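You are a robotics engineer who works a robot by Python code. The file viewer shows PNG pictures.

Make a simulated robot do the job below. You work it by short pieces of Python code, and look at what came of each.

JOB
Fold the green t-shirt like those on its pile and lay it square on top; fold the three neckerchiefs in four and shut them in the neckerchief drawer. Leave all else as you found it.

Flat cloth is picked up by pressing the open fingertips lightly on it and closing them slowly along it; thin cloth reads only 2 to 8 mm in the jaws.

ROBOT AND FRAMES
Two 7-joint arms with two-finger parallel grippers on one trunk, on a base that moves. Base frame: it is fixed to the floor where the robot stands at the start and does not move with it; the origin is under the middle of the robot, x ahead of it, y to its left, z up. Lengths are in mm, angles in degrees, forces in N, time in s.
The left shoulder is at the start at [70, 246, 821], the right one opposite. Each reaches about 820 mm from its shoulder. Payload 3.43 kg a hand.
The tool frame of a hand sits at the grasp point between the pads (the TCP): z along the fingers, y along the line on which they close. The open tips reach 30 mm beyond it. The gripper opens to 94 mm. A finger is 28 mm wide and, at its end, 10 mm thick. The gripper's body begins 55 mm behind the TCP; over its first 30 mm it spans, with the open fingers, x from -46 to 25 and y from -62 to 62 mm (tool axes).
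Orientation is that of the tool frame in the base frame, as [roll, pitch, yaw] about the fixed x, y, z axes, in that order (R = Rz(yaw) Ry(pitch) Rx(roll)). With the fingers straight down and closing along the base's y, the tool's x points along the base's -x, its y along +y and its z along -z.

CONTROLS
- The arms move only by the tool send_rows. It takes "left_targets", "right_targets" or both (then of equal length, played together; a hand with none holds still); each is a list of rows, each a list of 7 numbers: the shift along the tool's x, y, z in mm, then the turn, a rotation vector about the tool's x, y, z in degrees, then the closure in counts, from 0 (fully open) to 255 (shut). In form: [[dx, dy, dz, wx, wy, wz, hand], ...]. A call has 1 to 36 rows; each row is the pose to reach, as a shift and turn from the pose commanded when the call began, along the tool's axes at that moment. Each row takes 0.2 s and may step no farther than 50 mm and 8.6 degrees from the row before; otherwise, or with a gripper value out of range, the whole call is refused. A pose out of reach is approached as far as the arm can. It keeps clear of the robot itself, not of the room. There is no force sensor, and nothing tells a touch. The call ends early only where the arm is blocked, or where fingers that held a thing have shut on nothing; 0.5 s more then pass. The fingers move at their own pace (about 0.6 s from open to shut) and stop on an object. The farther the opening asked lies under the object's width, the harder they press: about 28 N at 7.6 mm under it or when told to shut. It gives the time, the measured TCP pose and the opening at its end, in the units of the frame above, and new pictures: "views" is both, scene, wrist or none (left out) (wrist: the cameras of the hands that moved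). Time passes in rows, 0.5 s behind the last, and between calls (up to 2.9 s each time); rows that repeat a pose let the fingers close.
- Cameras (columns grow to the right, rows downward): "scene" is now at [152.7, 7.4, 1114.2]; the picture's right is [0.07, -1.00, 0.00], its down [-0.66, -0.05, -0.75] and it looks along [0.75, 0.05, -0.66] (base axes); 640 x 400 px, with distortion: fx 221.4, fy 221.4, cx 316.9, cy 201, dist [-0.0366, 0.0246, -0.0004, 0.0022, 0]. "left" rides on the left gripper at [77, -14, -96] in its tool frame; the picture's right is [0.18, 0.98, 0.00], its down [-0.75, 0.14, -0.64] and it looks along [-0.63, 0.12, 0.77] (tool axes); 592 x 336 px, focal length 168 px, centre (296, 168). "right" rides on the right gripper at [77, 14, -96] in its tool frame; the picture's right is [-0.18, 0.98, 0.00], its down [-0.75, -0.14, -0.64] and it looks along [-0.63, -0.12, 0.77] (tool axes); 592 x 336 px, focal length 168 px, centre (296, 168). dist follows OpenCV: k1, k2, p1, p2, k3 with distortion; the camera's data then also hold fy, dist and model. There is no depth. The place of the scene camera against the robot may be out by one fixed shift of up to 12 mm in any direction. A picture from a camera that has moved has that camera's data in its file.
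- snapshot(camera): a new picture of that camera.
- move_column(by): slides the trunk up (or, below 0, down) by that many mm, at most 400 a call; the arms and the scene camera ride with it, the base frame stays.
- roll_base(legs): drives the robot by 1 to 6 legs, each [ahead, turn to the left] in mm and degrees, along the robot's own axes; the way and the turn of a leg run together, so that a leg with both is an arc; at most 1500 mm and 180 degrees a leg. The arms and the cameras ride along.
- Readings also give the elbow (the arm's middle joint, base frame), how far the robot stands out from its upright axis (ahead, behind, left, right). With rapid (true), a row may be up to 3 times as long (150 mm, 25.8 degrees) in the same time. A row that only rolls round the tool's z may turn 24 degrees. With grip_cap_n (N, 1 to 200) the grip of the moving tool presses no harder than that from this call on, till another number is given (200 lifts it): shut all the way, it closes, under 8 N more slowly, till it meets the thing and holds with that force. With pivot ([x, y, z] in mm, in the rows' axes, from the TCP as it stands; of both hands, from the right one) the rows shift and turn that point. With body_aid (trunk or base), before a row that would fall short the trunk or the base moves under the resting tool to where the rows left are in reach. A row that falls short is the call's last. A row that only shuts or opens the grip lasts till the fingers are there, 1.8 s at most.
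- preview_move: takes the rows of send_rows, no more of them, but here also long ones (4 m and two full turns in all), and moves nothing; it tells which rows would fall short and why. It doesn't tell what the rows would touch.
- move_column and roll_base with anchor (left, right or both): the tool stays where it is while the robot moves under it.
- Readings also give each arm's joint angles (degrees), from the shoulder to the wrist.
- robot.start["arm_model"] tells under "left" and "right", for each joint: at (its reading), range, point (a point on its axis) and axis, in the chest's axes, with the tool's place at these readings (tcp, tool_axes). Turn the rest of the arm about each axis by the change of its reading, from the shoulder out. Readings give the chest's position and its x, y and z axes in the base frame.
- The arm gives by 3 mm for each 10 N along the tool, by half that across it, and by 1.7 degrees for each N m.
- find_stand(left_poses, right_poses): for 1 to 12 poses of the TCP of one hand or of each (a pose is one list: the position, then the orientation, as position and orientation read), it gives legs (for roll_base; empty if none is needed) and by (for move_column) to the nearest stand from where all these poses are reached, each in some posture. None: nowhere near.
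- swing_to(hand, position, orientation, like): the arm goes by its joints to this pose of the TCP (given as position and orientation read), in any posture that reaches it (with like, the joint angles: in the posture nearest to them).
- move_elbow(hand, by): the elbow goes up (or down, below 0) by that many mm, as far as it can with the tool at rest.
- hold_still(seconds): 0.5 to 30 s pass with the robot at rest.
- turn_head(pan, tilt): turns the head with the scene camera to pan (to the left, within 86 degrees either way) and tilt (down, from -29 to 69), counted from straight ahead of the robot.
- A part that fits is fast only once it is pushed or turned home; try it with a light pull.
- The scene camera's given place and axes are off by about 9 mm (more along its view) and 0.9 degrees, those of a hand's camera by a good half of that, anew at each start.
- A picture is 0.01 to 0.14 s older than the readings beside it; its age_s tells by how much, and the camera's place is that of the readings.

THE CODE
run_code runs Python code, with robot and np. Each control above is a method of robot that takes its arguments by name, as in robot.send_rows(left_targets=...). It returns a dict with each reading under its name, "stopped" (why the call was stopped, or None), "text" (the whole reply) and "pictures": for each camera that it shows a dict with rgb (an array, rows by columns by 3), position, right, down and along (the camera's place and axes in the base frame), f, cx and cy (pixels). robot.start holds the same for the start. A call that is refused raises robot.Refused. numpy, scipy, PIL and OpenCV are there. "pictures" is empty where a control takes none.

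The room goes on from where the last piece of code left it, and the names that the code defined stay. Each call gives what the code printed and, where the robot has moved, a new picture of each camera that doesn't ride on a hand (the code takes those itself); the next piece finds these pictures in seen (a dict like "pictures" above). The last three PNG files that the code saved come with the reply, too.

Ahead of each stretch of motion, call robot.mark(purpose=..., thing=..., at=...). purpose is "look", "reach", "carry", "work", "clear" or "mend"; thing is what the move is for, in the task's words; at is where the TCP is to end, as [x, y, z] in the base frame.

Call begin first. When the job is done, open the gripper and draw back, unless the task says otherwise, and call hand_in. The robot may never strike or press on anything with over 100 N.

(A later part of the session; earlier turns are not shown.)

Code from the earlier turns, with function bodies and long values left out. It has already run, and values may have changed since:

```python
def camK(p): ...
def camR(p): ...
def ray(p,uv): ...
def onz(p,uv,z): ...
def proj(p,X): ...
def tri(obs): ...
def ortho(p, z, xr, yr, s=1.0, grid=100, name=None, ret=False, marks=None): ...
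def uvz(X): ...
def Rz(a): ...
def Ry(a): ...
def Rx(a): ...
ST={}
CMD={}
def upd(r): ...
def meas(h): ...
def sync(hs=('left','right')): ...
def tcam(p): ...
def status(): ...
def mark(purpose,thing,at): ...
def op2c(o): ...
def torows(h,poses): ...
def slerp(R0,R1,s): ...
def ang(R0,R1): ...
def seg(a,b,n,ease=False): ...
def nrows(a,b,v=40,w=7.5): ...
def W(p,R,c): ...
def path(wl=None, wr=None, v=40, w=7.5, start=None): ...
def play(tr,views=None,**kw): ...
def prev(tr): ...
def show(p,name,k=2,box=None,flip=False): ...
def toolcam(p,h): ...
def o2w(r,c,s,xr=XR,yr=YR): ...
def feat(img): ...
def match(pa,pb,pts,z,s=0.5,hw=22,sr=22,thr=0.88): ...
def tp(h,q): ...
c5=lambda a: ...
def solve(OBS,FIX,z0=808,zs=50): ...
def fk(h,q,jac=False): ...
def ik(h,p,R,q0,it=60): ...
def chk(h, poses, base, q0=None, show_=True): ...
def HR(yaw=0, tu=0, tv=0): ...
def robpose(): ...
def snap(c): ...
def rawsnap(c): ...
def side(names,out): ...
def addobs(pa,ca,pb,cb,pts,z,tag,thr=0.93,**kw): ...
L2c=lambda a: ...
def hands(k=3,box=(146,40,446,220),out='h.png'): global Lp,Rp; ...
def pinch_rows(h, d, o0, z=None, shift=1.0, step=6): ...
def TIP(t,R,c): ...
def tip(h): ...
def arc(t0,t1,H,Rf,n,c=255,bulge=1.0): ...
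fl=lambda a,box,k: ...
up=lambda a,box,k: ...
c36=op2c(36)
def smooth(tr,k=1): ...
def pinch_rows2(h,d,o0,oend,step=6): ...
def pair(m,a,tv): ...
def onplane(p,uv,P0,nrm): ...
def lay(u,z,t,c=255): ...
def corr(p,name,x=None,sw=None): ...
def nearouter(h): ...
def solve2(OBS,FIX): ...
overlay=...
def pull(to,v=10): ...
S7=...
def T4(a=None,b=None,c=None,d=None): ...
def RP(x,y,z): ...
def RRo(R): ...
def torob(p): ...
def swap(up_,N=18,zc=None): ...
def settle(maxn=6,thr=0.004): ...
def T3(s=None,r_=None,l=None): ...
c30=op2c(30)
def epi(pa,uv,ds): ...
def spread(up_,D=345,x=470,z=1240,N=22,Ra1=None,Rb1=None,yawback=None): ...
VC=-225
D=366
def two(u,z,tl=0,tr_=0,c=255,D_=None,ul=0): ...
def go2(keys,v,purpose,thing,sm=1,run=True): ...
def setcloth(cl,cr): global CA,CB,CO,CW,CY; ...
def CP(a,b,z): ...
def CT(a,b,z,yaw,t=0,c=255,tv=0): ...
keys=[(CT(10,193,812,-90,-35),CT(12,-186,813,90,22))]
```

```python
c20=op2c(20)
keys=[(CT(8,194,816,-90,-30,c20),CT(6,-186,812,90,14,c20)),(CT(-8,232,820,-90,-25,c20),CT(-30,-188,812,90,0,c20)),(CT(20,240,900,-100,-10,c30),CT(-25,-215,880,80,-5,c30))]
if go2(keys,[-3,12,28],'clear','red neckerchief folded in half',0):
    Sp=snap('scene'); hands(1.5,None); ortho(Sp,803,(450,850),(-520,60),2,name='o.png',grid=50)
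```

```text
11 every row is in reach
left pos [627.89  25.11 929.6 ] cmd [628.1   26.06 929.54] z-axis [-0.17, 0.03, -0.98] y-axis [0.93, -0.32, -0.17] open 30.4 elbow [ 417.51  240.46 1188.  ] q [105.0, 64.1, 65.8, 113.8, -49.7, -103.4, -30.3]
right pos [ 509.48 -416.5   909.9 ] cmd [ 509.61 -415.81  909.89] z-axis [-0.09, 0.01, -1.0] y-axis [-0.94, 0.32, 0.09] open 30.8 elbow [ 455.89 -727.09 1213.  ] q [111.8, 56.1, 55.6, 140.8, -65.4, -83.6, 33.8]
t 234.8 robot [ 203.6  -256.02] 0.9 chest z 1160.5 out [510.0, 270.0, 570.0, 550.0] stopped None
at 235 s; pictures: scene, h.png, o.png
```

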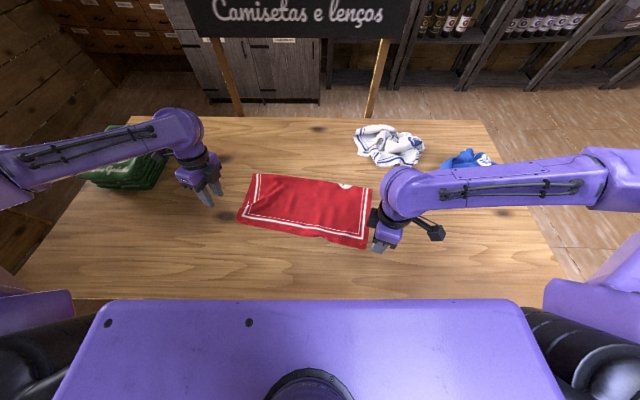

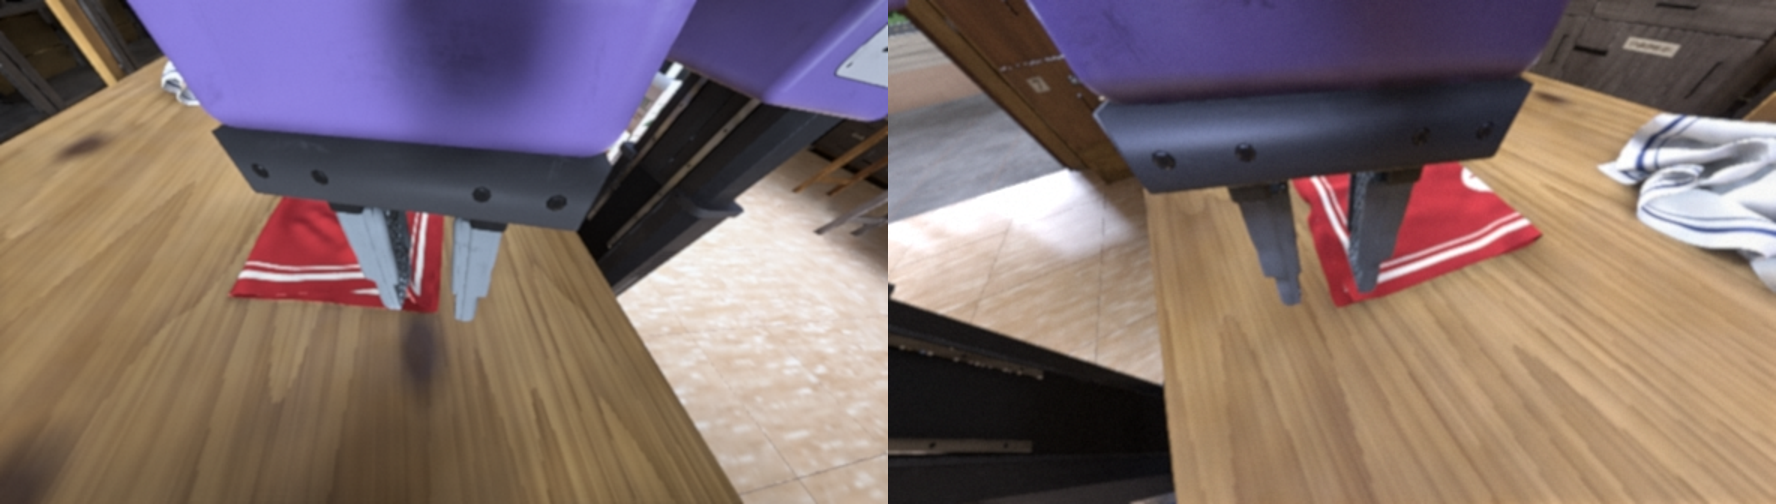

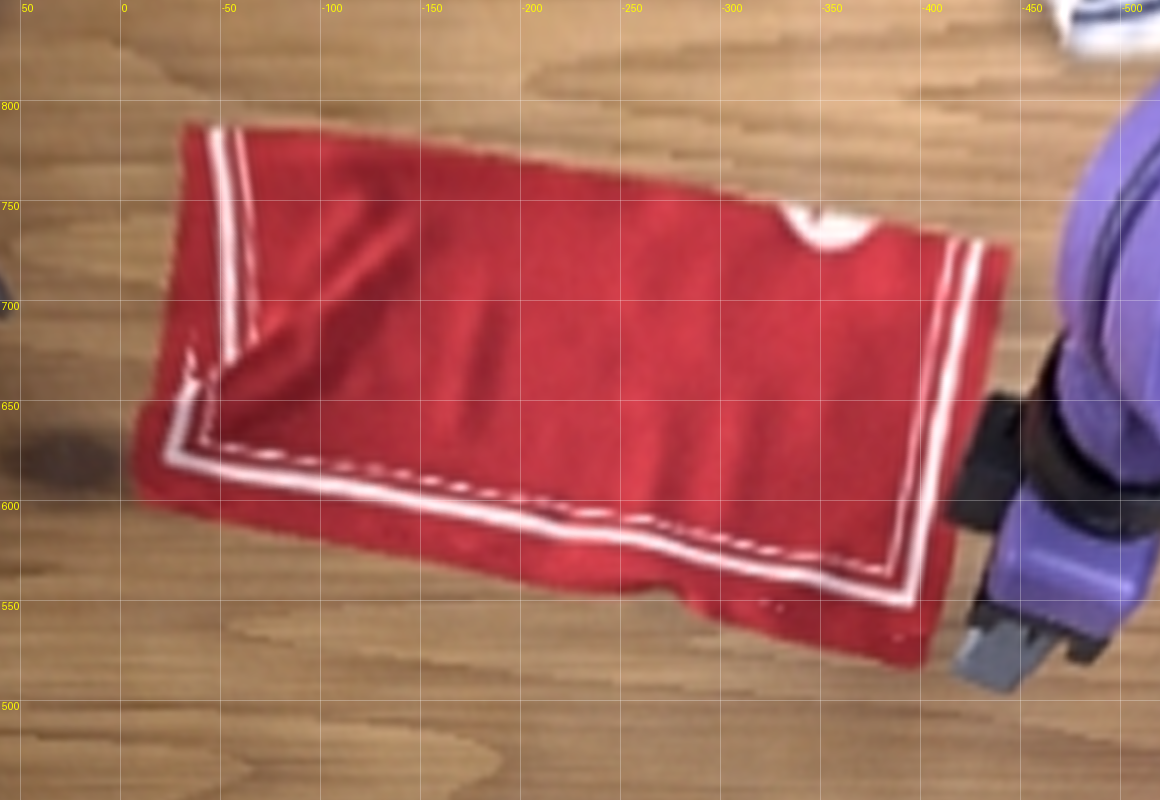

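```python
def toolpts(h,q): t,R=meas(h); return np.array(q,float)@R.T+t
q=[[x,14,z] for x in(60,80,100,120) for z in(-80,-100,-120,-140)]
overlay(Sp,toolpts('right',q),'t1.png',9,(365,175,465,265))
pr=CMD['right']; t7=np.array([119.83,-729.81,1070.3]); R7m=HR(-40)
overlay(S7,np.array(q,float)@R7m.T+t7,'t2.png',9,(335,80,435,170)); side(['t1.png','t2.png'],'a.png')
```

```text
at 235 s; pictures: a.png
```

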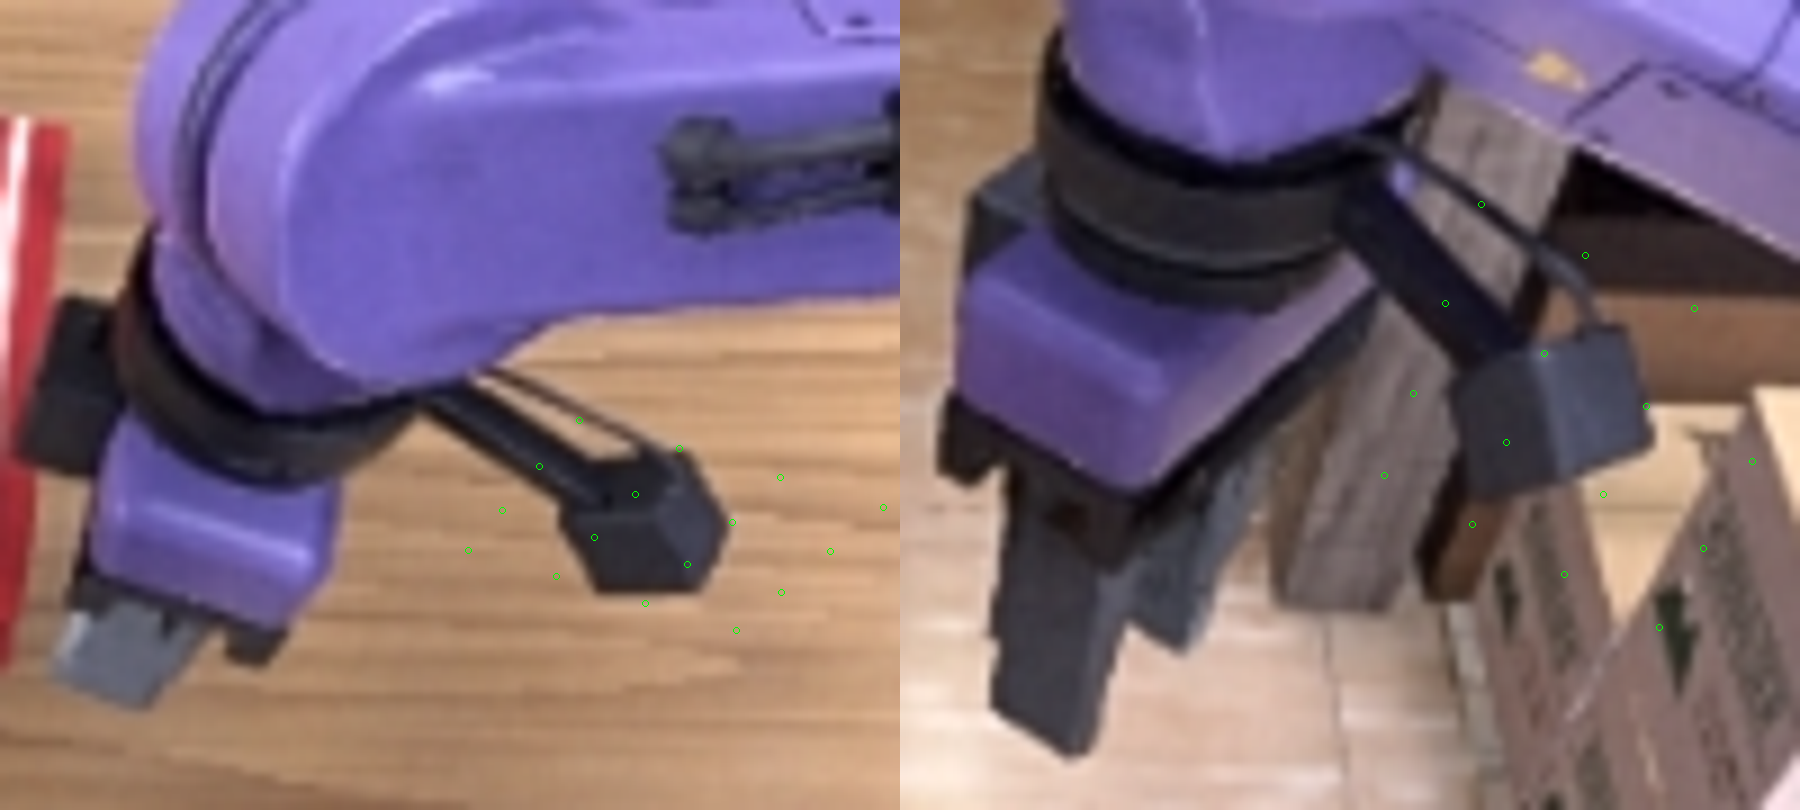

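```python
setcloth((600,-8),(516,-400)); CY=-9.8; CA=Rz(CY)[:,0]; CB=Rz(CY)[:,1]; print(CP(178,0,0),CP(30,0,0))
def midpinch(af=178,an=30,b=0,z=800.3):
    keys=[(CT(af+10,b+110,900,-140,0,c36),CT(an,b-90,890,40,0,c36)),(CT(af,b,850,-180,0,c36),CT(an,b,850,0,0,c36))]
    tr=smooth(path([k[0] for k in keys],[k[1] for k in keys],v=35),1)
    tr2=path([CT(af,b,812,-180,0,c36),CT(af,b,z,-180,0,c36),CT(af,b,z,-180,0,c36)],[CT(an,b,812,0,0,c36),CT(an,b,z,0,0,c36),CT(an,b,z,0,0,c36)],v=[20,6,-1],start={h:tr[h][-1] for h in tr})
    for h in tr: tr[h]+=tr2[h]; tr[h]+=pinch_rows(tr[h][-1],CB,36,z+30.3,shift=0)
    return tr
tr=midpinch(); t=prev(tr); print(len(tr['left']),t)
if 'every row' in t:
    mark('reach','red neckerchief middle line',tr['left'][-1][0]); play(tr); status(); hands(2.5,(120,0,470,220))
```

```text
cloth [ 558. -204.    0.] -12.094757077012101 400.8989897717379
[ 733.4 -234.3    0. ] [ 587.56 -209.11    0.  ]
23 every row is in reach
left pos [ 733.2  -235.27  832.  ] cmd [ 733.4 -234.3  830.6] z-axis [0.0, 0.0, -1.0] y-axis [-0.17, -0.98, -0.0] open 1.9 elbow [ 554.31   35.95 1107.  ] q [80.3, 14.2, 80.0, 75.2, -69.8, -90.2, -101.4]
right pos [ 587.04 -209.02  832.1 ] cmd [ 587.56 -209.11  830.6 ] z-axis [0.0, 0.0, -1.0] y-axis [0.17, 0.98, 0.0] open 2.0 elbow [ 563.15 -480.4  1218.  ] q [104.8, 1.0, 54.0, 99.8, -62.1, -62.1, 117.8]
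t 241.2 robot [ 203.6  -256.02] 0.9 chest z 1161.0 out [630.0, 270.0, 360.0, 310.0] stopped None
at 241 s; pictures: scene, h.png
```

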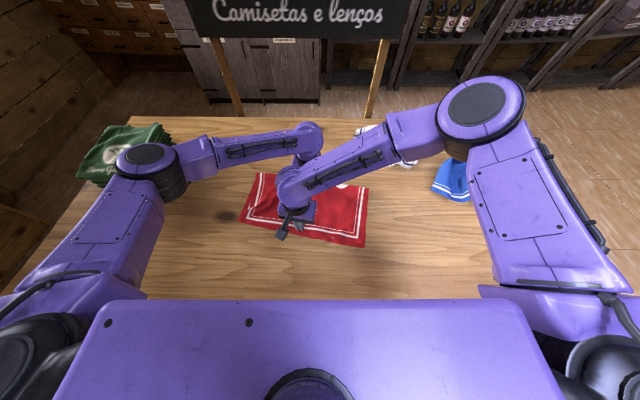

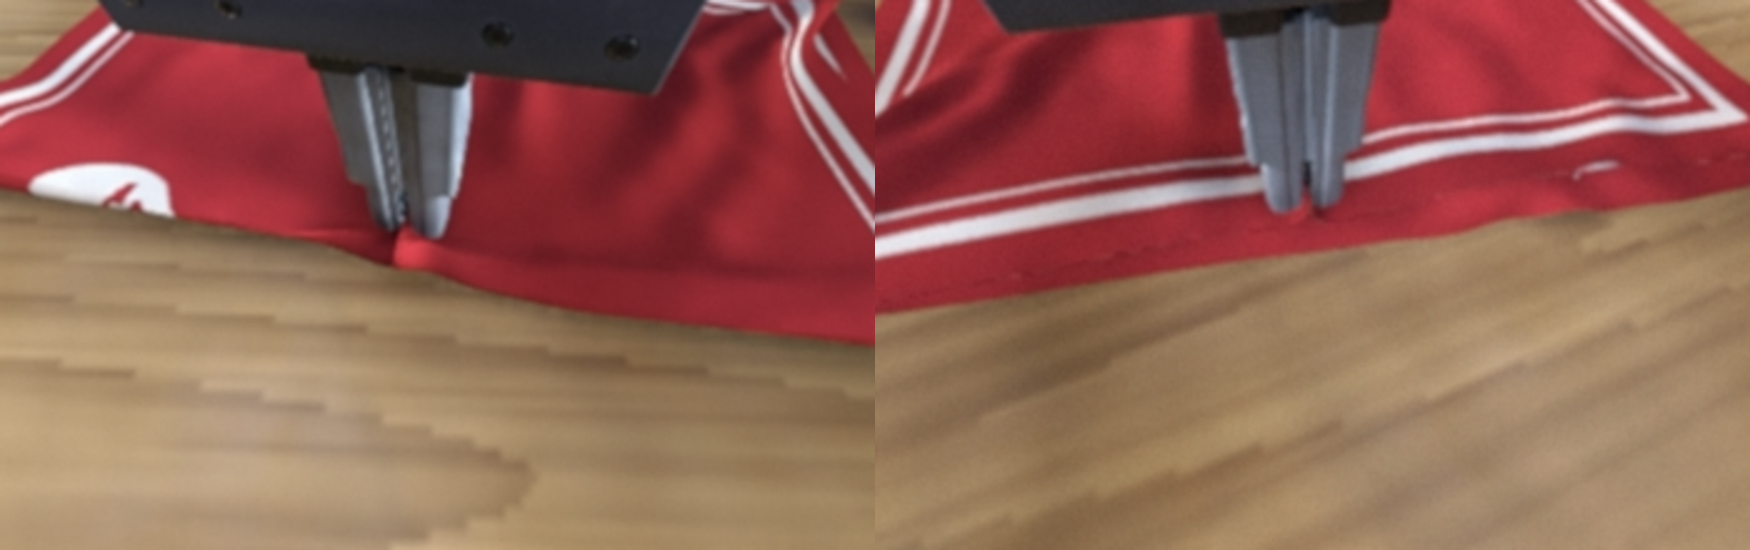

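```python
c40=op2c(40); an=16
tr=path(None,[CT(30,0,806,0,0,255),CT(28,0,808,0,2,c40),CT(an,0,808,0,7,c40),CT(an,0,801,0,7,c40),CT(an,0,801,0,7,c40)],v=[-1,-2,-2,-2,-1])
tr['right']+=pinch_rows(tr['right'][-1],CB,40,None,shift=0)
t=prev(tr); print(len(tr['right']),t)
if 'every row' in t:
    mark('mend','red neckerchief: pinch both layers',tr['right'][-1][0]); play(tr); status(); hands(2.5,(120,0,470,220))
```

```text
15 every row is in reach
left pos [ 733.25 -235.41  832.  ] cmd [ 733.4 -234.3  830.6] z-axis [0.0, 0.0, -1.0] y-axis [-0.17, -0.98, -0.0] open 1.9 elbow [ 554.31   35.95 1107.  ] q [80.3, 14.2, 80.0, 75.2, -69.8, -90.3, -101.4]
right pos [ 569.66 -206.37  832.9 ] cmd [ 570.16 -206.1   830.78] z-axis [0.12, -0.02, -0.99] y-axis [0.17, 0.99, 0.0] open 2.8 elbow [ 555.77 -459.75 1238.  ] q [109.1, -3.3, 52.1, 105.5, -70.8, -59.6, 129.8]
t 244.8 robot [ 203.6  -256.02] 0.9 chest z 1161.0 out [630.0, 270.0, 360.0, 310.0] stopped None
at 245 s; pictures: scene, h.png
```

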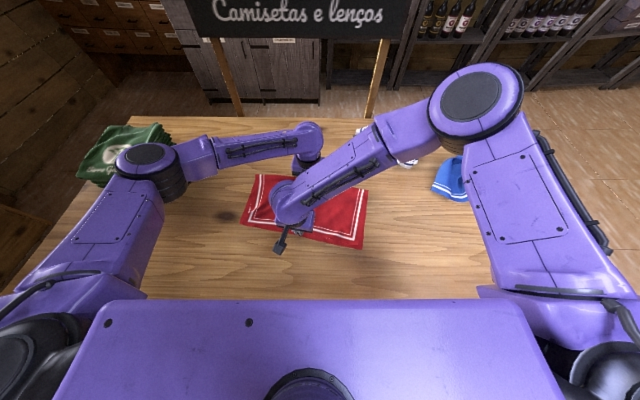

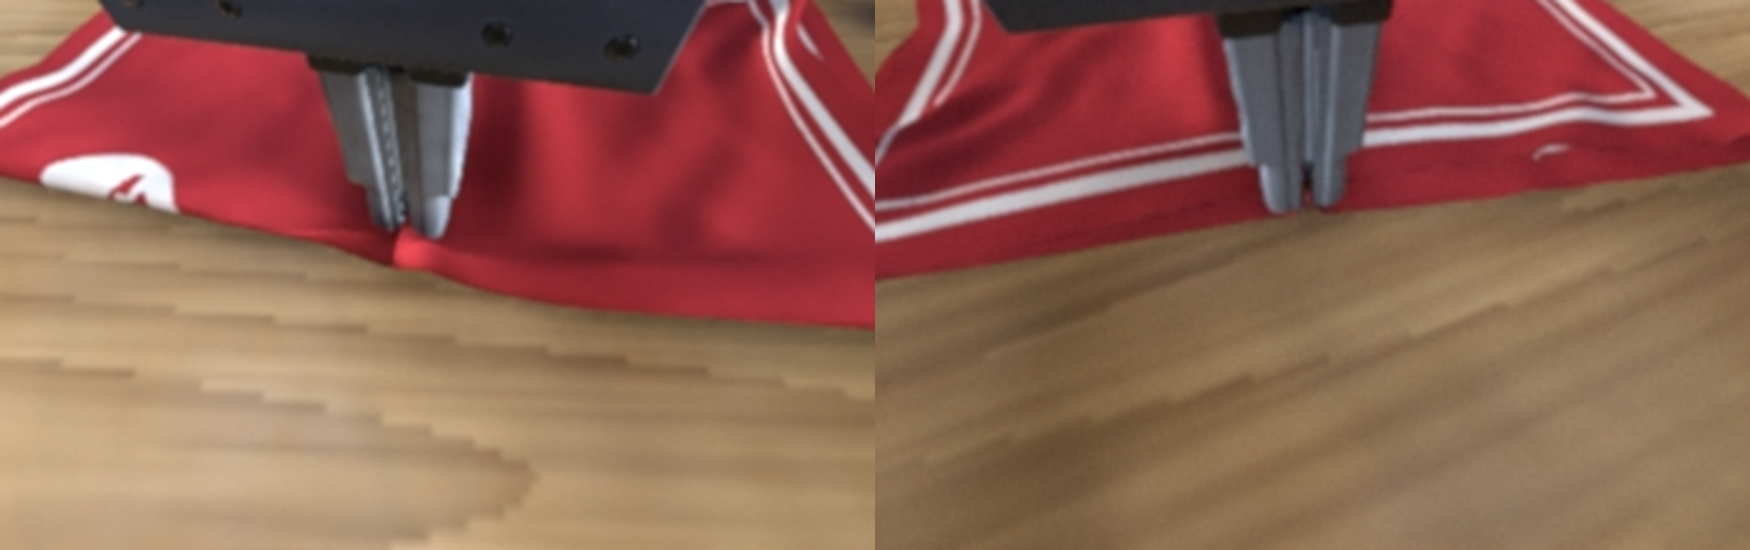

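```python
keys=[(CT(178,0,860,-180,0),CT(16,0,860,0,5)),(CT(178,0,1040,-180,0),CT(16,0,1040,0,0))]
if go2(keys,[14,24],'work','red neckerchief: second fold',0):
    Sp=snap('scene'); hands(2.5,(120,0,470,220))
```

```text
13 every row is in reach
left pos [ 733.79 -234.66 1070.4 ] cmd [ 733.4 -234.3 1070. ] z-axis [0.0, 0.0, -1.0] y-axis [-0.17, -0.98, -0.0] open 1.8 elbow [ 548.97   43.73 1233.  ] q [104.9, 16.0, 86.5, 78.3, -38.4, -114.7, -90.5]
right pos [ 573.85 -206.77 1069.9 ] cmd [ 573.77 -206.72 1070.  ] z-axis [-0.0, -0.0, -1.0] y-axis [0.17, 0.99, -0.0] open 2.6 elbow [ 509.2  -526.73 1337.  ] q [129.2, 10.9, 71.9, 104.6, -28.0, -87.9, 118.5]
t 248.1 robot [ 203.6  -256.02] 0.9 chest z 1160.6 out [630.0, 270.0, 360.0, 330.0] stopped None
at 248 s; pictures: scene, h.png
```

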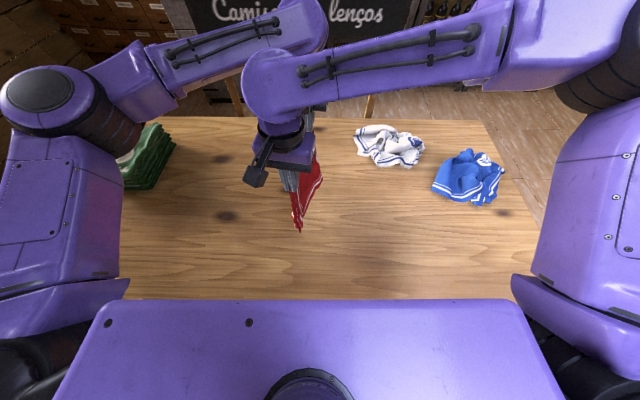

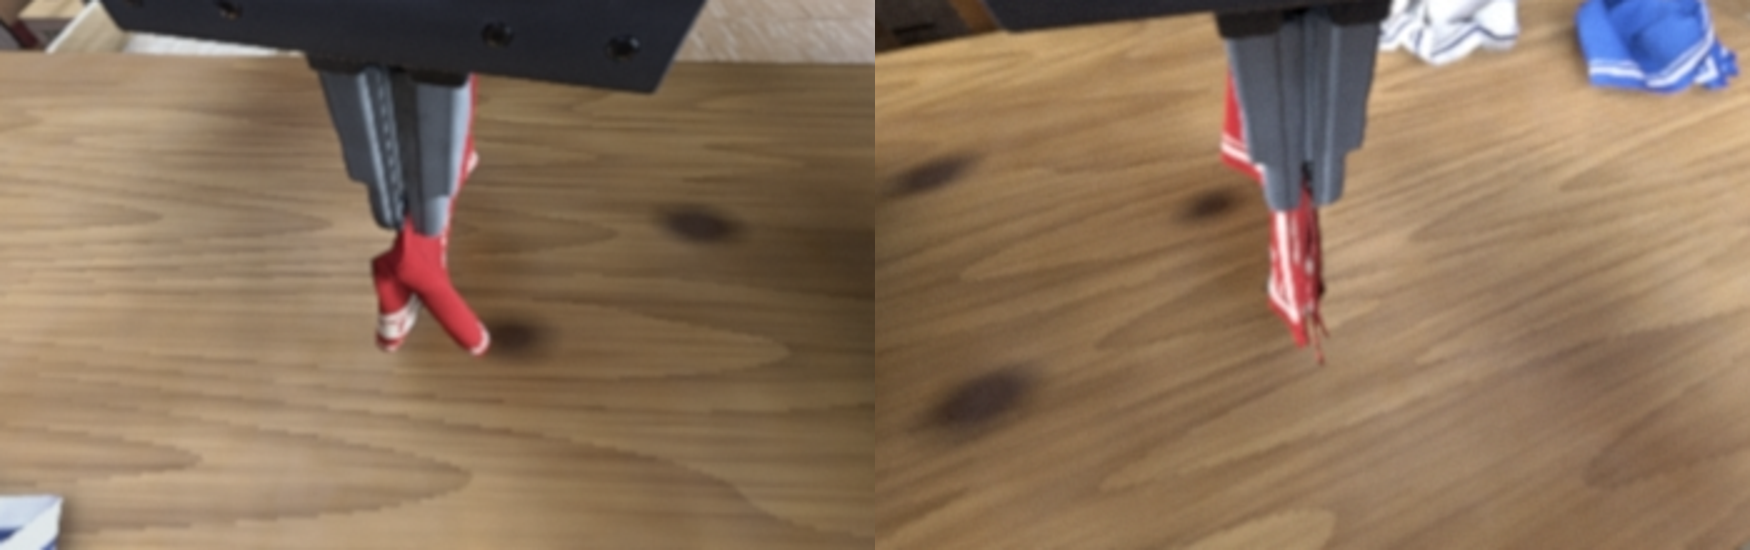

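```python
def pairturn(m1,a,N,dz=0):
    tl,tr_=tip('left'),tip('right'); m0=(tl+tr_)/2; Rl,Rr=CMD['left'][1],CMD['right'][1]; out={'left':[],'right':[]}
    for i in range(1,N+1):
        s0=i/N; s=0.8*s0+0.2*(0.5-0.5*np.cos(np.pi*s0)); Z=Rz(a*s); m=m0+(np.array(m1)-m0)*s
        out['left'].append(TIP(m+Z@(tl-m0),Z@Rl,255)); out['right'].append(TIP(m+Z@(tr_-m0),Z@Rr,255))
    return out
def todrawer():
    tl,tr_=tip('left'),tip('right'); d=tl-tr_; a=(robpose()[2]+90)-np.degrees(np.arctan2(d[1],d[0]))
    tr=pairturn(RP(480,-17,1060),a,15); t=prev(tr); print(a,t)
    if 'every row' in t:
        mark('carry','folded neckerchief to the drawer',[187+81,-736,1090]); play(tr)
        upd(robot.roll_base(legs=[[0,float(-90.6-robpose()[2])]])); sync(); status(); return True
if todrawer():
    Sp=snap('scene'); hands(1.5,None); show(Sp,'a.png',4,(200,60,440,320))
```

```text
100.7 every row is in reach
left pos [ 248.17 -738.84 1090.6 ] cmd [ 248.17 -738.84 1090.6 ] z-axis [-0.0, -0.0, -1.0] y-axis [-0.04, -1.0, 0.0] open 1.9 elbow [ 534.2  -567.04 1320.  ] q [128.2, 24.8, 64.3, 96.2, -27.2, -96.4, 0.1]
right pos [  86.45 -731.33 1089.8 ] cmd [  86.45 -731.33 1089.8 ] z-axis [0.0, -0.0, -1.0] y-axis [0.04, 1.0, -0.0] open 2.5 elbow [-195.15 -554.14 1230.  ] q [105.8, 34.5, 90.6, 99.3, -34.9, -119.8, 16.3]
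t 257.3 robot [ 205.32 -258.08] -92.5 chest z 1160.5 out [540.0, 270.0, 420.0, 450.0] stopped None
at 258 s; pictures: scene, h.png, a.png
```

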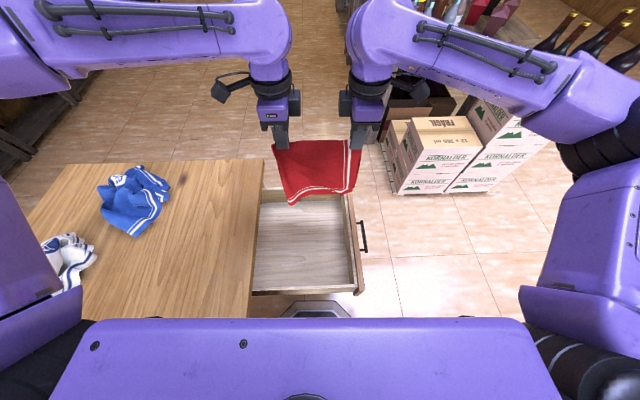

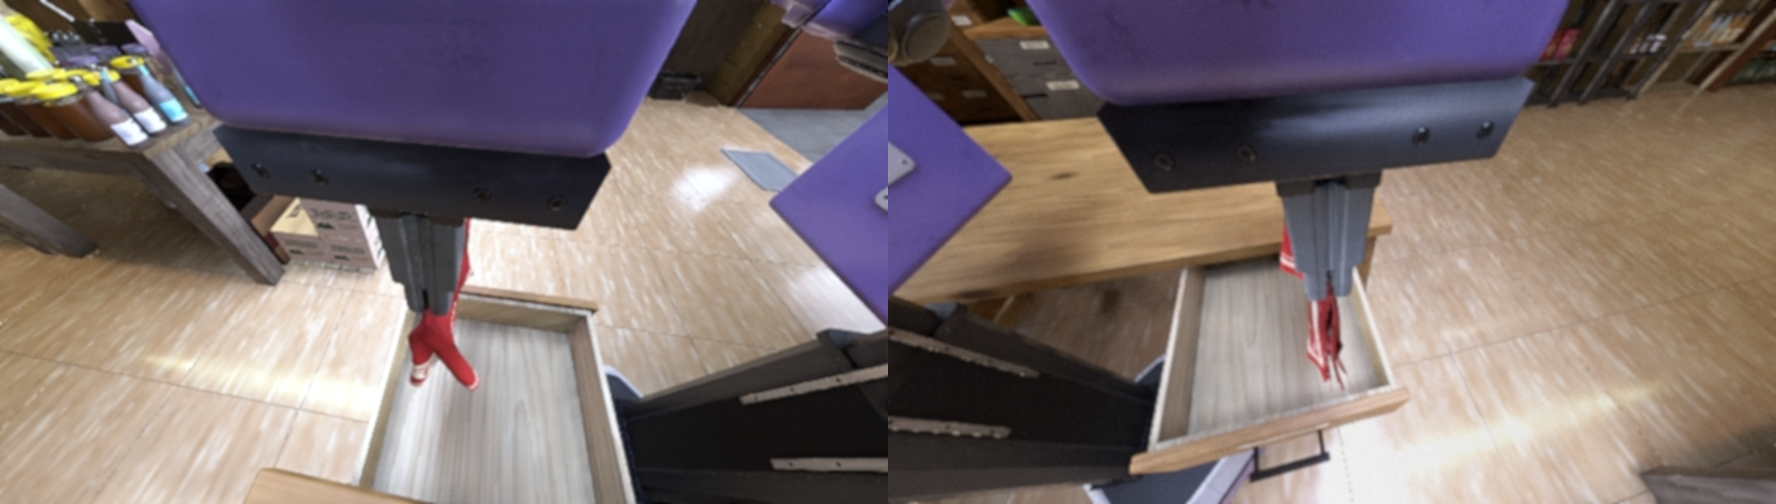

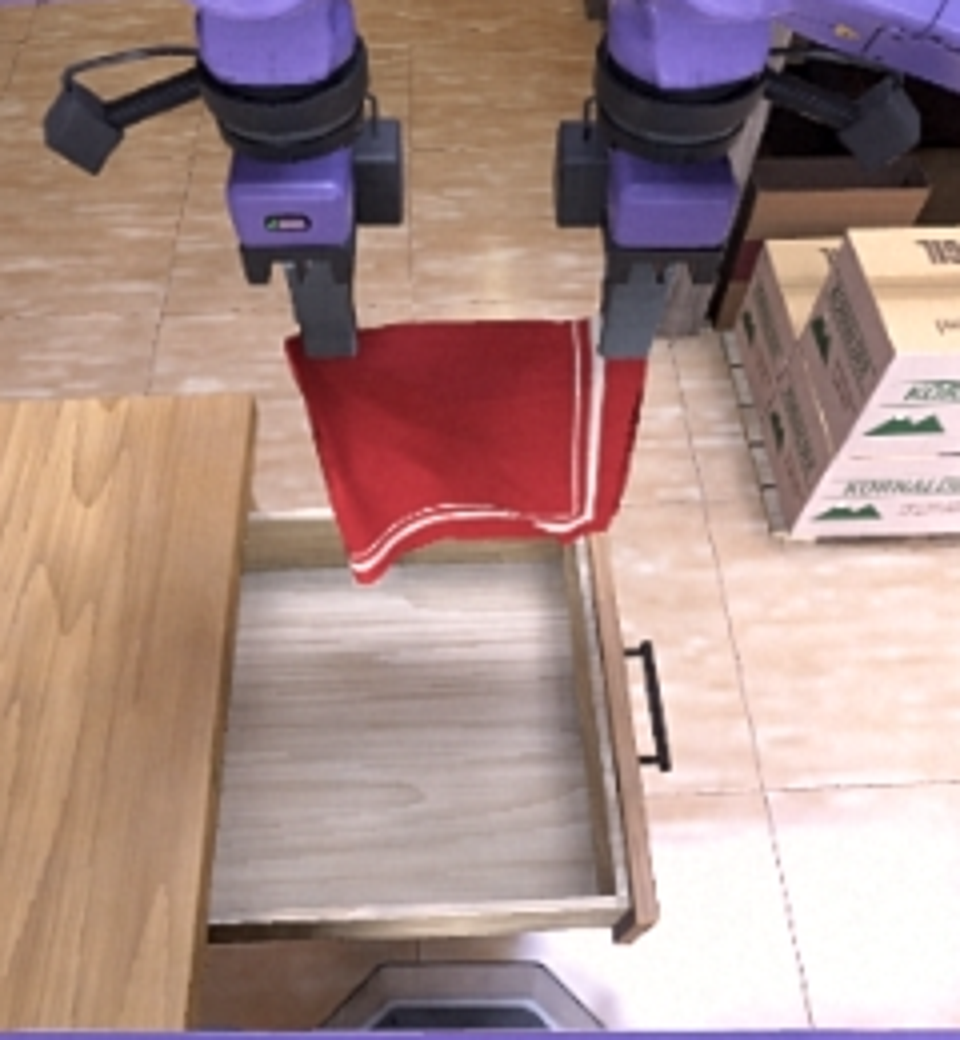

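```python
import inspect
status()
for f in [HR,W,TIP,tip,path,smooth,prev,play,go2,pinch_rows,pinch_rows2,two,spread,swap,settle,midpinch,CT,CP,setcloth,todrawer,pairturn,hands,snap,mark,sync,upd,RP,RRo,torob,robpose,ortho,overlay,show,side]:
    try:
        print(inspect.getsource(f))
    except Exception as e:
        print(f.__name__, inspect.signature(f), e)
S=snap('scene'); show(S,'s.png',2)
hands(2)
```

```text
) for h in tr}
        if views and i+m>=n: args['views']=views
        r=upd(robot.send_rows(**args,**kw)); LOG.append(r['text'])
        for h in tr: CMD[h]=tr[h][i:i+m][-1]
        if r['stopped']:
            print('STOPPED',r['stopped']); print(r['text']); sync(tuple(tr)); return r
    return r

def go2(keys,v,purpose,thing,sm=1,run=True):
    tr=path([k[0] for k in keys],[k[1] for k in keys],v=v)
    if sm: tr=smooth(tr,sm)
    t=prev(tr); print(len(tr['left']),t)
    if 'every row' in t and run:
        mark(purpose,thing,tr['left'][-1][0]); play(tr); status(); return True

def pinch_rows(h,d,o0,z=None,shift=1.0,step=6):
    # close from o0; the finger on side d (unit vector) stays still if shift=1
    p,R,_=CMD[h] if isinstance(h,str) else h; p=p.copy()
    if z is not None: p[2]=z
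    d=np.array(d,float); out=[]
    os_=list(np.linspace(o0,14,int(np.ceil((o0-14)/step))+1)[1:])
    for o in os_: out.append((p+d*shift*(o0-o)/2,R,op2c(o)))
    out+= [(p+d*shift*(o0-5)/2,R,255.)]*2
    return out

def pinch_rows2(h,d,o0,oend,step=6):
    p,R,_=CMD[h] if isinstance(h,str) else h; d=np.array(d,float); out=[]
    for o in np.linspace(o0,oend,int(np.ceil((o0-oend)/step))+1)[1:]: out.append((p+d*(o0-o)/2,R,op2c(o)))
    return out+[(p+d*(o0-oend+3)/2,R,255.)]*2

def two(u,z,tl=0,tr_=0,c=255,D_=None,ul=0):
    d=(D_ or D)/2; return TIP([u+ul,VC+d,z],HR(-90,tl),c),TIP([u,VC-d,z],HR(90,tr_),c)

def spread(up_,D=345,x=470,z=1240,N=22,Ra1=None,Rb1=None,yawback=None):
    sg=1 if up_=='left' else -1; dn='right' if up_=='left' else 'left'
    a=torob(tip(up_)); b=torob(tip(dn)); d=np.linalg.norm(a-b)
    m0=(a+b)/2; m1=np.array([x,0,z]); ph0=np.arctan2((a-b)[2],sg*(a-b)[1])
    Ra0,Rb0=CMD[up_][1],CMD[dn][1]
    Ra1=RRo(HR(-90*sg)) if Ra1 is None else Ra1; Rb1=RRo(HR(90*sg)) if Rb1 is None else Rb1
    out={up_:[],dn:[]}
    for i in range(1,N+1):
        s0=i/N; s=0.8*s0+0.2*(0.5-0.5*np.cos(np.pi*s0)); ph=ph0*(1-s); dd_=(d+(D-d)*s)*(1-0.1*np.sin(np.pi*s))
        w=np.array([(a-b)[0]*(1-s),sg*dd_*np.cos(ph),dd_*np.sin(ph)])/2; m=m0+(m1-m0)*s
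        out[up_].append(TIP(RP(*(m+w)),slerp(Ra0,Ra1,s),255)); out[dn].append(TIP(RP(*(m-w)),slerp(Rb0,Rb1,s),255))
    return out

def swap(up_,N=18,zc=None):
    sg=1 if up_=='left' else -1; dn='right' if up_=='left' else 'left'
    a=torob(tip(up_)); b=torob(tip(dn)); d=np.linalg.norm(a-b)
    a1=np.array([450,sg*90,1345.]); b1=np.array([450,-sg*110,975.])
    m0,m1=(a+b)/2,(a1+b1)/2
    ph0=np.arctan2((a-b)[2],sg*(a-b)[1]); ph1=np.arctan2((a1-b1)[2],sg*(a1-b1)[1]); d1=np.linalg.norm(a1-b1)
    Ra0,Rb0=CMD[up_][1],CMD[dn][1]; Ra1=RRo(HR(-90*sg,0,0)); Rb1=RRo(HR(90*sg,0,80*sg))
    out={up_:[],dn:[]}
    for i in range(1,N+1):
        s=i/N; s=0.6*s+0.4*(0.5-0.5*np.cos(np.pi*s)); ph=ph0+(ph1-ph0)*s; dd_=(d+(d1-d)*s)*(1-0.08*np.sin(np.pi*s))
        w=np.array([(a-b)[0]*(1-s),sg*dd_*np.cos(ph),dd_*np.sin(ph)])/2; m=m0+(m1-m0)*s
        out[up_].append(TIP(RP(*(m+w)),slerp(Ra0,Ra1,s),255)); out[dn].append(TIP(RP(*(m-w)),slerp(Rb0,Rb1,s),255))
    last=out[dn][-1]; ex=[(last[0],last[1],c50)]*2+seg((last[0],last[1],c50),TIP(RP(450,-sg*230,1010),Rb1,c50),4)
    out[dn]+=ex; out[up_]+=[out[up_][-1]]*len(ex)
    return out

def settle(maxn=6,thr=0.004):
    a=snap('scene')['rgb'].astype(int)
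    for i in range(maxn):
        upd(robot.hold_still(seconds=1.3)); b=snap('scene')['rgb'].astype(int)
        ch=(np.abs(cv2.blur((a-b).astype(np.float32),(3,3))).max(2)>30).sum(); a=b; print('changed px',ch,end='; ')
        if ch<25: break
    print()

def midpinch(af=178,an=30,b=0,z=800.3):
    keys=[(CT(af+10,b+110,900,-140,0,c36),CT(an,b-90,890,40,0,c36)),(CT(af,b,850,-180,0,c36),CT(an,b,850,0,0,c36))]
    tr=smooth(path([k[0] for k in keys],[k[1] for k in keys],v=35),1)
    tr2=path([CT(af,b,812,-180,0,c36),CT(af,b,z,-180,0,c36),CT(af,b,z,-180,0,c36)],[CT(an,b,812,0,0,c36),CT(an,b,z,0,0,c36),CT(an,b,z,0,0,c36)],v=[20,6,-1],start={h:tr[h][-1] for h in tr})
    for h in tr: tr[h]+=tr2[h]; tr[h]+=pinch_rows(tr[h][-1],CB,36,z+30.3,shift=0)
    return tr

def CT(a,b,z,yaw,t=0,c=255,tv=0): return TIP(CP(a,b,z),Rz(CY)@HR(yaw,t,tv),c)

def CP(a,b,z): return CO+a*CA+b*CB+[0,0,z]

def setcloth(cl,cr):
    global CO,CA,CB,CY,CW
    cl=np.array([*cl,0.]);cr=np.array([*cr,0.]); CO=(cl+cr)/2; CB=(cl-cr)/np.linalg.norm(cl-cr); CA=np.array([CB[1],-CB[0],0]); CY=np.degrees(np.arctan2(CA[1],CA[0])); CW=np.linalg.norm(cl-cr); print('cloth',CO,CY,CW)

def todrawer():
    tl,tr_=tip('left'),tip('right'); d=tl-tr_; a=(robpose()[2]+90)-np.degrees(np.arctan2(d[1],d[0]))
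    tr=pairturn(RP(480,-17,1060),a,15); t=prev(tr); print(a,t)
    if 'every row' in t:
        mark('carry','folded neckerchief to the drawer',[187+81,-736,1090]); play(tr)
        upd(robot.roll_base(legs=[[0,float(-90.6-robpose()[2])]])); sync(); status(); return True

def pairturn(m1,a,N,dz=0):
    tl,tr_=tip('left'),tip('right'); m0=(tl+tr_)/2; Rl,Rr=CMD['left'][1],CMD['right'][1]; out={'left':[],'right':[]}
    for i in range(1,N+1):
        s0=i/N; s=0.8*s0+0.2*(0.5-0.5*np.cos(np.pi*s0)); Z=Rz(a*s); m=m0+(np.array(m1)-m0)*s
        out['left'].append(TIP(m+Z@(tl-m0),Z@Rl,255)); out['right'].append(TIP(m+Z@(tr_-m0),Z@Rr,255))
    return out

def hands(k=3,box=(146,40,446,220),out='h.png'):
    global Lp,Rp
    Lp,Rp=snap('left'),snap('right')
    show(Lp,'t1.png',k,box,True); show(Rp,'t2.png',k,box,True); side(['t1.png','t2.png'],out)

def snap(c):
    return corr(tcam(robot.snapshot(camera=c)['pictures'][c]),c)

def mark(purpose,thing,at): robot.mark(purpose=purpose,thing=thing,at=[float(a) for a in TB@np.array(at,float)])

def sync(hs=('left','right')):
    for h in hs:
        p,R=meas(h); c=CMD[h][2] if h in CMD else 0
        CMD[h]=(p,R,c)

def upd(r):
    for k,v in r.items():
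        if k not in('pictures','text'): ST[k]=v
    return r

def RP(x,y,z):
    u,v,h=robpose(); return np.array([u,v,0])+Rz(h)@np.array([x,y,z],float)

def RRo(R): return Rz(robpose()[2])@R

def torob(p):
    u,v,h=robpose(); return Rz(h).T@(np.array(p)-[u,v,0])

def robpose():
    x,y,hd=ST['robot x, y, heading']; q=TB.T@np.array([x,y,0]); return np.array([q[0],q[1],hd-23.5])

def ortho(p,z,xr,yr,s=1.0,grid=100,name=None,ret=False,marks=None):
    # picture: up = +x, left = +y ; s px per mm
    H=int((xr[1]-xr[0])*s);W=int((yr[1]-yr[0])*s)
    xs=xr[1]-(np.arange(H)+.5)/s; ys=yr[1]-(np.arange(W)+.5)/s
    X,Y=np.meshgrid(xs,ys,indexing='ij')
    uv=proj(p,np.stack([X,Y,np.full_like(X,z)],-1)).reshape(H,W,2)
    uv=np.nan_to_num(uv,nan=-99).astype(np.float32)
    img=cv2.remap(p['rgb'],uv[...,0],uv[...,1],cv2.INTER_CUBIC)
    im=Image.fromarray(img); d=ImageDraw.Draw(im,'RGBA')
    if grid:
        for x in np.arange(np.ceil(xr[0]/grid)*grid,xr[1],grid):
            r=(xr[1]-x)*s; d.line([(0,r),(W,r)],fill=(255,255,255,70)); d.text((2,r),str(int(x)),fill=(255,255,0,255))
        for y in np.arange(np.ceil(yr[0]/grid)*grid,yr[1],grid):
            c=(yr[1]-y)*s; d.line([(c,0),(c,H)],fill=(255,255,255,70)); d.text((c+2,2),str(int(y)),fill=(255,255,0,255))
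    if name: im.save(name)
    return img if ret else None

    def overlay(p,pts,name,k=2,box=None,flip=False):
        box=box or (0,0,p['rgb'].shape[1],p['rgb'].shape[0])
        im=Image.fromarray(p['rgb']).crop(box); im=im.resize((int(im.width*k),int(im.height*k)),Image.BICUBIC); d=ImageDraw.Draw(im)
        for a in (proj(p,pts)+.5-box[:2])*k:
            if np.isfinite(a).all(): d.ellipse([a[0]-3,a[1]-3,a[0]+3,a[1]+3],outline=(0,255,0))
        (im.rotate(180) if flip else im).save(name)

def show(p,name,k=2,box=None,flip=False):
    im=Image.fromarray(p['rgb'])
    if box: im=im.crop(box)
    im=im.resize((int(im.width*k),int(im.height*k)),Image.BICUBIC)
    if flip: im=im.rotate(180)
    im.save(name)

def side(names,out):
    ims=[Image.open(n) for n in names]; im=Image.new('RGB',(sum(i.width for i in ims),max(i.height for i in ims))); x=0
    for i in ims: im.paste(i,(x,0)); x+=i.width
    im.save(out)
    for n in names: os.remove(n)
at 258 s; pictures: s.png, h.png
```

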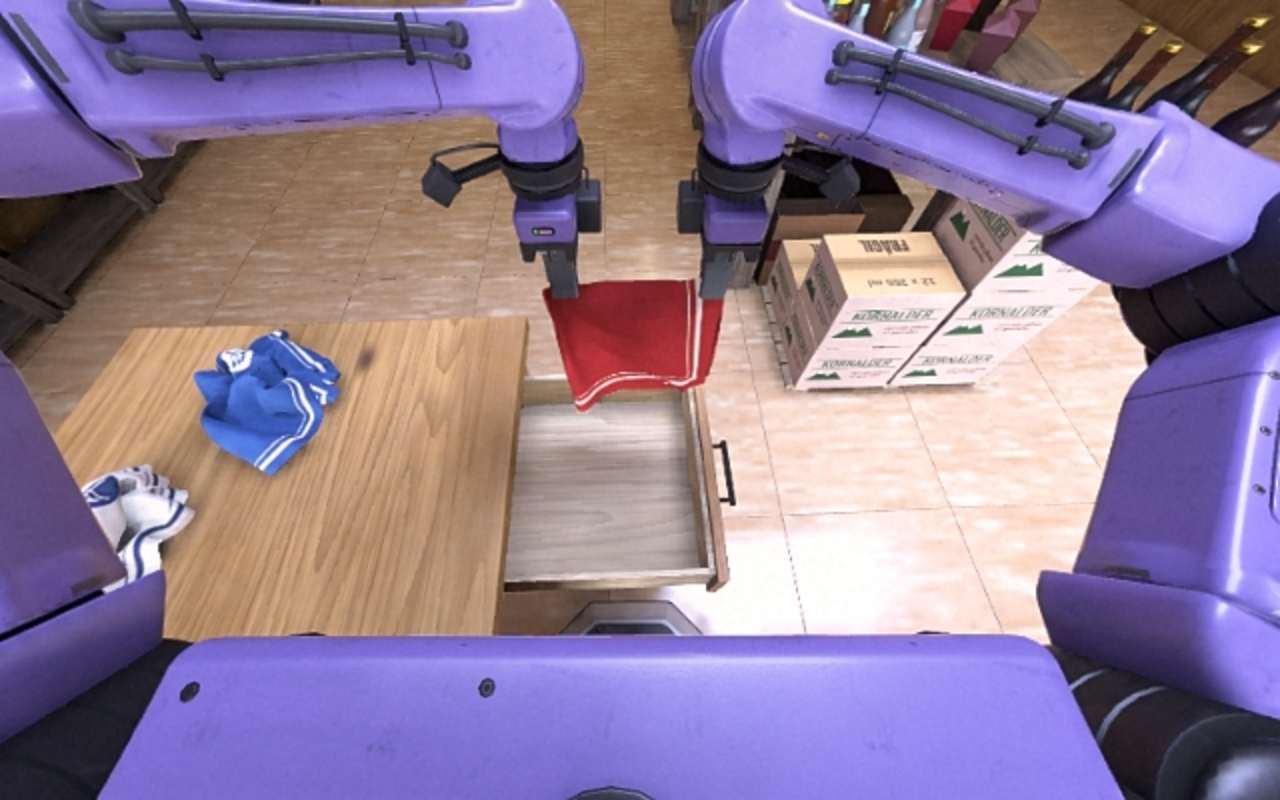

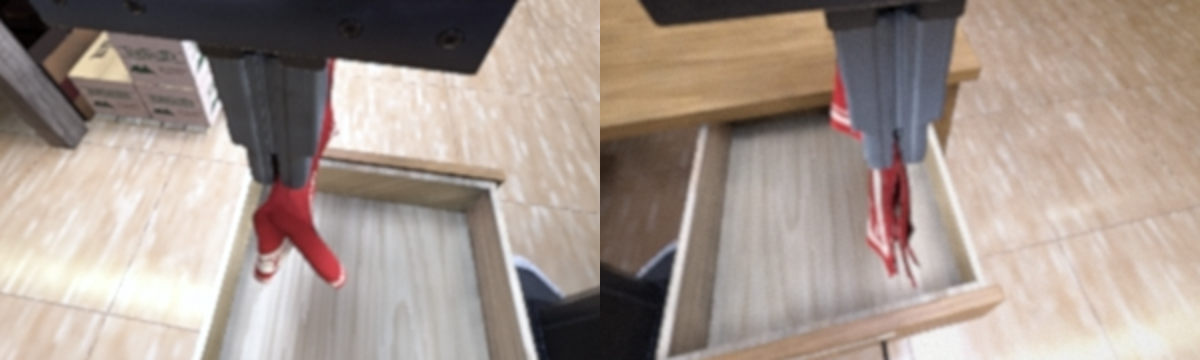

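```python
status()
print(ST.keys())
print(tip('left'),tip('right')); print(CMD['left'][1].round(2)); print(CMD['right'][1].round(2))
ortho(S,750,(0,450),(-900,-400),1.6,name='o1.png',grid=50)
ortho(S,665,(0,450),(-900,-400),1.6,name='o2.png',grid=50)
side(['o1.png','o2.png'],'o.png')
```

```text
left pos [ 248.17 -738.84 1090.6 ] cmd [ 248.17 -738.84 1090.6 ] z-axis [-0.0, -0.0, -1.0] y-axis [-0.04, -1.0, 0.0] open 1.9 elbow [ 534.2  -567.04 1320.  ] q [128.2, 24.8, 64.3, 96.2, -27.2, -96.4, 0.1]
right pos [  86.45 -731.33 1089.8 ] cmd [  86.45 -731.33 1089.8 ] z-axis [0.0, -0.0, -1.0] y-axis [0.04, 1.0, -0.0] open 2.5 elbow [-195.15 -554.14 1230.  ] q [105.8, 34.5, 90.6, 99.3, -34.9, -119.8, 16.3]
t 257.3 robot [ 205.32 -258.08] -92.5 chest z 1160.5 out [540.0, 270.0, 420.0, 450.0] stopped None
dict_keys(['stopped', 't', 'left_position', 'left_orientation', 'left_opening', 'left_joint angles', 'left_elbow', 'right_position', 'right_orientation', 'right_opening', 'right_joint angles', 'right_elbow', 'trunk travel left (down, up)', 'robot x, y, heading', 'stands out', 'chest position', 'chest axes', 'head pan, tilt', 'arm_model', "left joints allow a turn about the tool's z of", "right joints allow a turn about the tool's z of", 'stopped in leg 1'])
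[ 248.17 -738.89 1060.6 ] [  86.5  -731.44 1059.8 ]
[[ 1.   -0.04 -0.  ]
 [-0.04 -1.   -0.  ]
 [ 0.    0.   -1.  ]]
[[-1.    0.04  0.  ]
 [ 0.04  1.   -0.  ]
 [-0.   -0.   -1.  ]]
at 258 s; pictures: o.png
```

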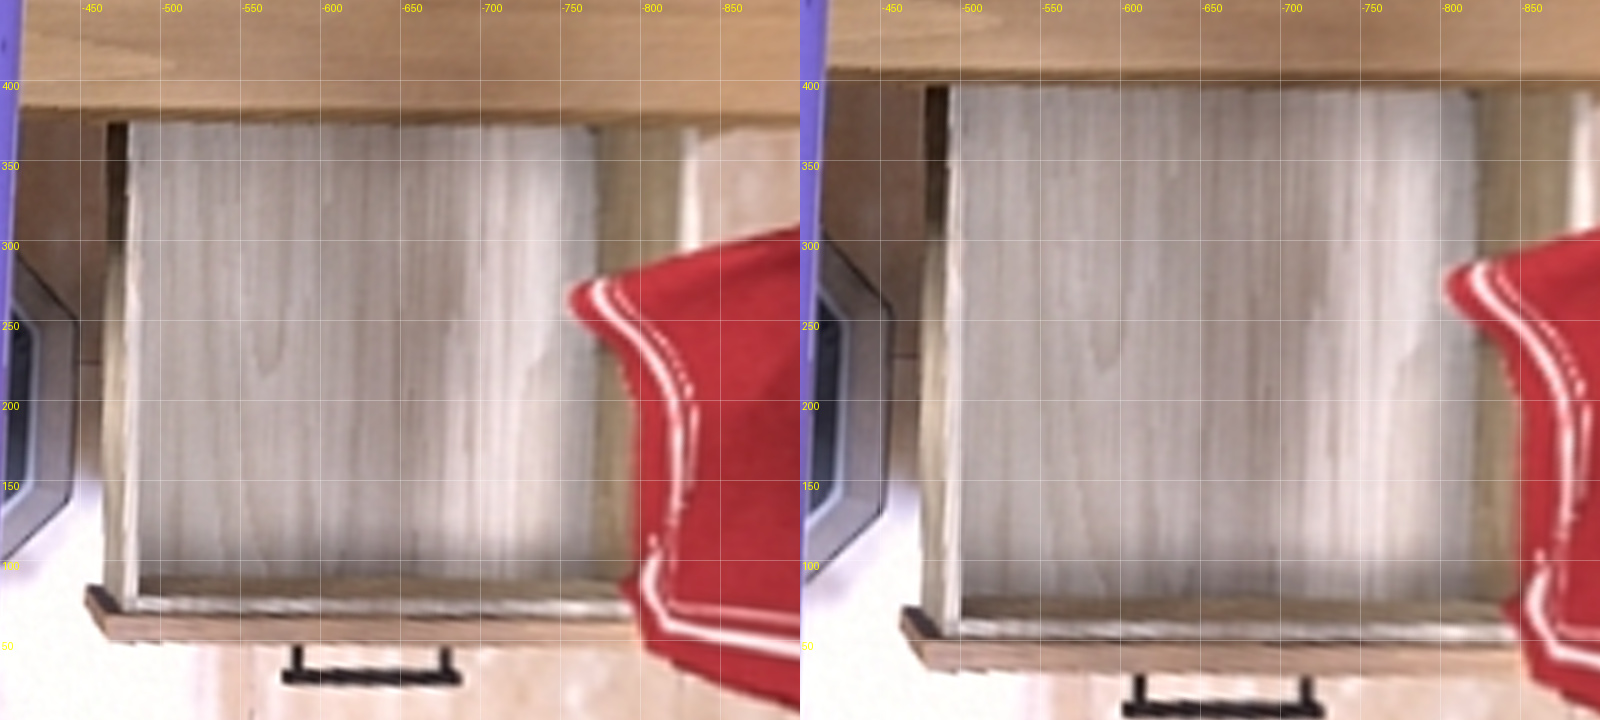

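```python
def dk(v,z,t=0,ln=7,c=255,u0=187,sp=162):
    return TIP([u0+sp/2,v,z],HR(-180,ln,-t),c),TIP([u0-sp/2,v+1,z],HR(0,0,-t),c)
keys=[dk(-772,960,0,2),dk(-780,868,0,4),dk(-757,838,2,5),dk(-695,788,6,6),dk(-625,728,10,7),dk(-572,686,14,7)]
go2(keys,[24,20,14,20,20,16],'carry','folded red neckerchief into the drawer',2,run=False)
print(robot.preview_move(left_targets=torows('left',[keys[-1][0]]),right_targets=torows('right',[keys[-1][1]]))['text'])
print(ST['trunk travel left (down, up)'])
```

```text
28 every row is in reach
every row is in reach
[-741.0, 99.0]
at 258 s; pictures: scene
```

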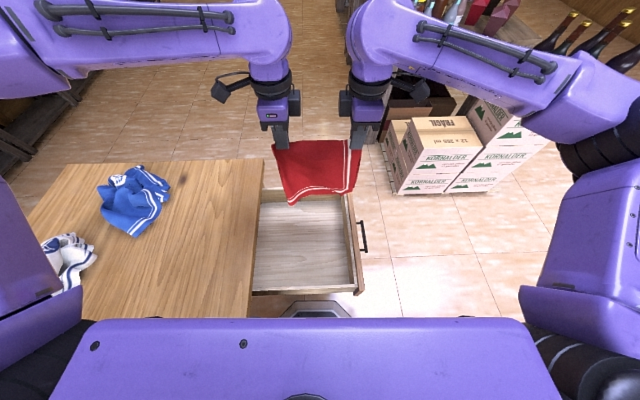

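```python
TR=smooth(path([k[0] for k in keys],[k[1] for k in keys],v=[24,20,14,20,20,16]),2)
print([tuple(np.round(a[0]+30*a[1][:,2])) for a in TR['right']])
n1=16
mark('carry','folded red neckerchief into the drawer',TR['left'][-1][0])
play({h:TR[h][:n1] for h in TR}); status()
S=snap('scene'); show(S,'s.png',4,(220,120,420,320)); hands(3)
```

```text
[(np.float64(90.0), np.float64(-739.0), np.float64(1040.0)), (np.float64(94.0), np.float64(-747.0), np.float64(1020.0)), (np.float64(98.0), np.float64(-755.0), np.float64(1000.0)), (np.float64(102.0), np.float64(-763.0), np.float64(980.0)), (np.float64(105.0), np.float64(-769.0), np.float64(961.0)), (np.float64(106.0), np.float64(-772.0), np.float64(942.0)), (np.float64(106.0), np.float64(-774.0), np.float64(923.0)), (np.float64(106.0), np.float64(-776.0), np.float64(905.0)), (np.float64(106.0), np.float64(-777.0), np.float64(887.0)), (np.float64(106.0), np.float64(-775.0), np.float64(871.0)), (np.float64(106.0), np.float64(-771.0), np.float64(859.0)), (np.float64(106.0), np.float64(-763.0), np.float64(848.0)), (np.float64(106.0), np.float64(-754.0), np.float64(838.0)), (np.float64(106.0), np.float64(-743.0), np.float64(828.0)), (np.float64(106.0), np.float64(-731.0), np.float64(818.0)), (np.float64(106.0), np.float64(-719.0), np.float64(808.0)), (np.float64(106.0), np.float64(-706.0), np.float64(798.0)), (np.float64(106.0), np.float64(-693.0), np.float64(787.0)), (np.float64(106.0), np.float64(-680.0), np.float64(776.0)), (np.float64(106.0), np.float64(-666.0), np.float64(764.0)), (np.float64(106.0), np.float64(-652.0), np.float64(752.0)), (np.float64(106.0), np.float64(-638.0), np.float64(740.0)), (np.float64(106.0), np.float64(-625.0), np.float64(729.0)), (np.float64(106.0), np.float64(-614.0), np.float64(720.0)), (np.float64(106.0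), np.float64(-603.0), np.float64(711.0)), (np.float64(106.0), np.float64(-592.0), np.float64(703.0)), (np.float64(106.0), np.float64(-582.0), np.float64(694.0)), (np.float64(106.0), np.float64(-571.0), np.float64(686.0))]
left pos [ 265.5  -717.04  837.8 ] cmd [ 265.08 -717.5   837.75] z-axis [0.1, -0.07, -0.99] y-axis [-0.0, -1.0, 0.07] open 1.9 elbow [ 502.42 -617.56 1227.  ] q [107.4, 17.9, 48.6, 102.9, -67.0, -66.9, 9.7]
right pos [ 106.49 -716.6   838.5 ] cmd [ 106.   -716.5   837.89] z-axis [0.0, -0.07, -1.0] y-axis [-0.0, 1.0, -0.07] open 2.5 elbow [-190.45 -558.37 1095.  ] q [75.8, 33.4, 84.4, 103.3, -80.9, -93.4, 7.7]
t 261.3 robot [ 205.32 -258.08] -92.5 chest z 1160.7 out [510.0, 270.0, 380.0, 450.0] stopped None
at 262 s; pictures: scene, s.png, h.png
```

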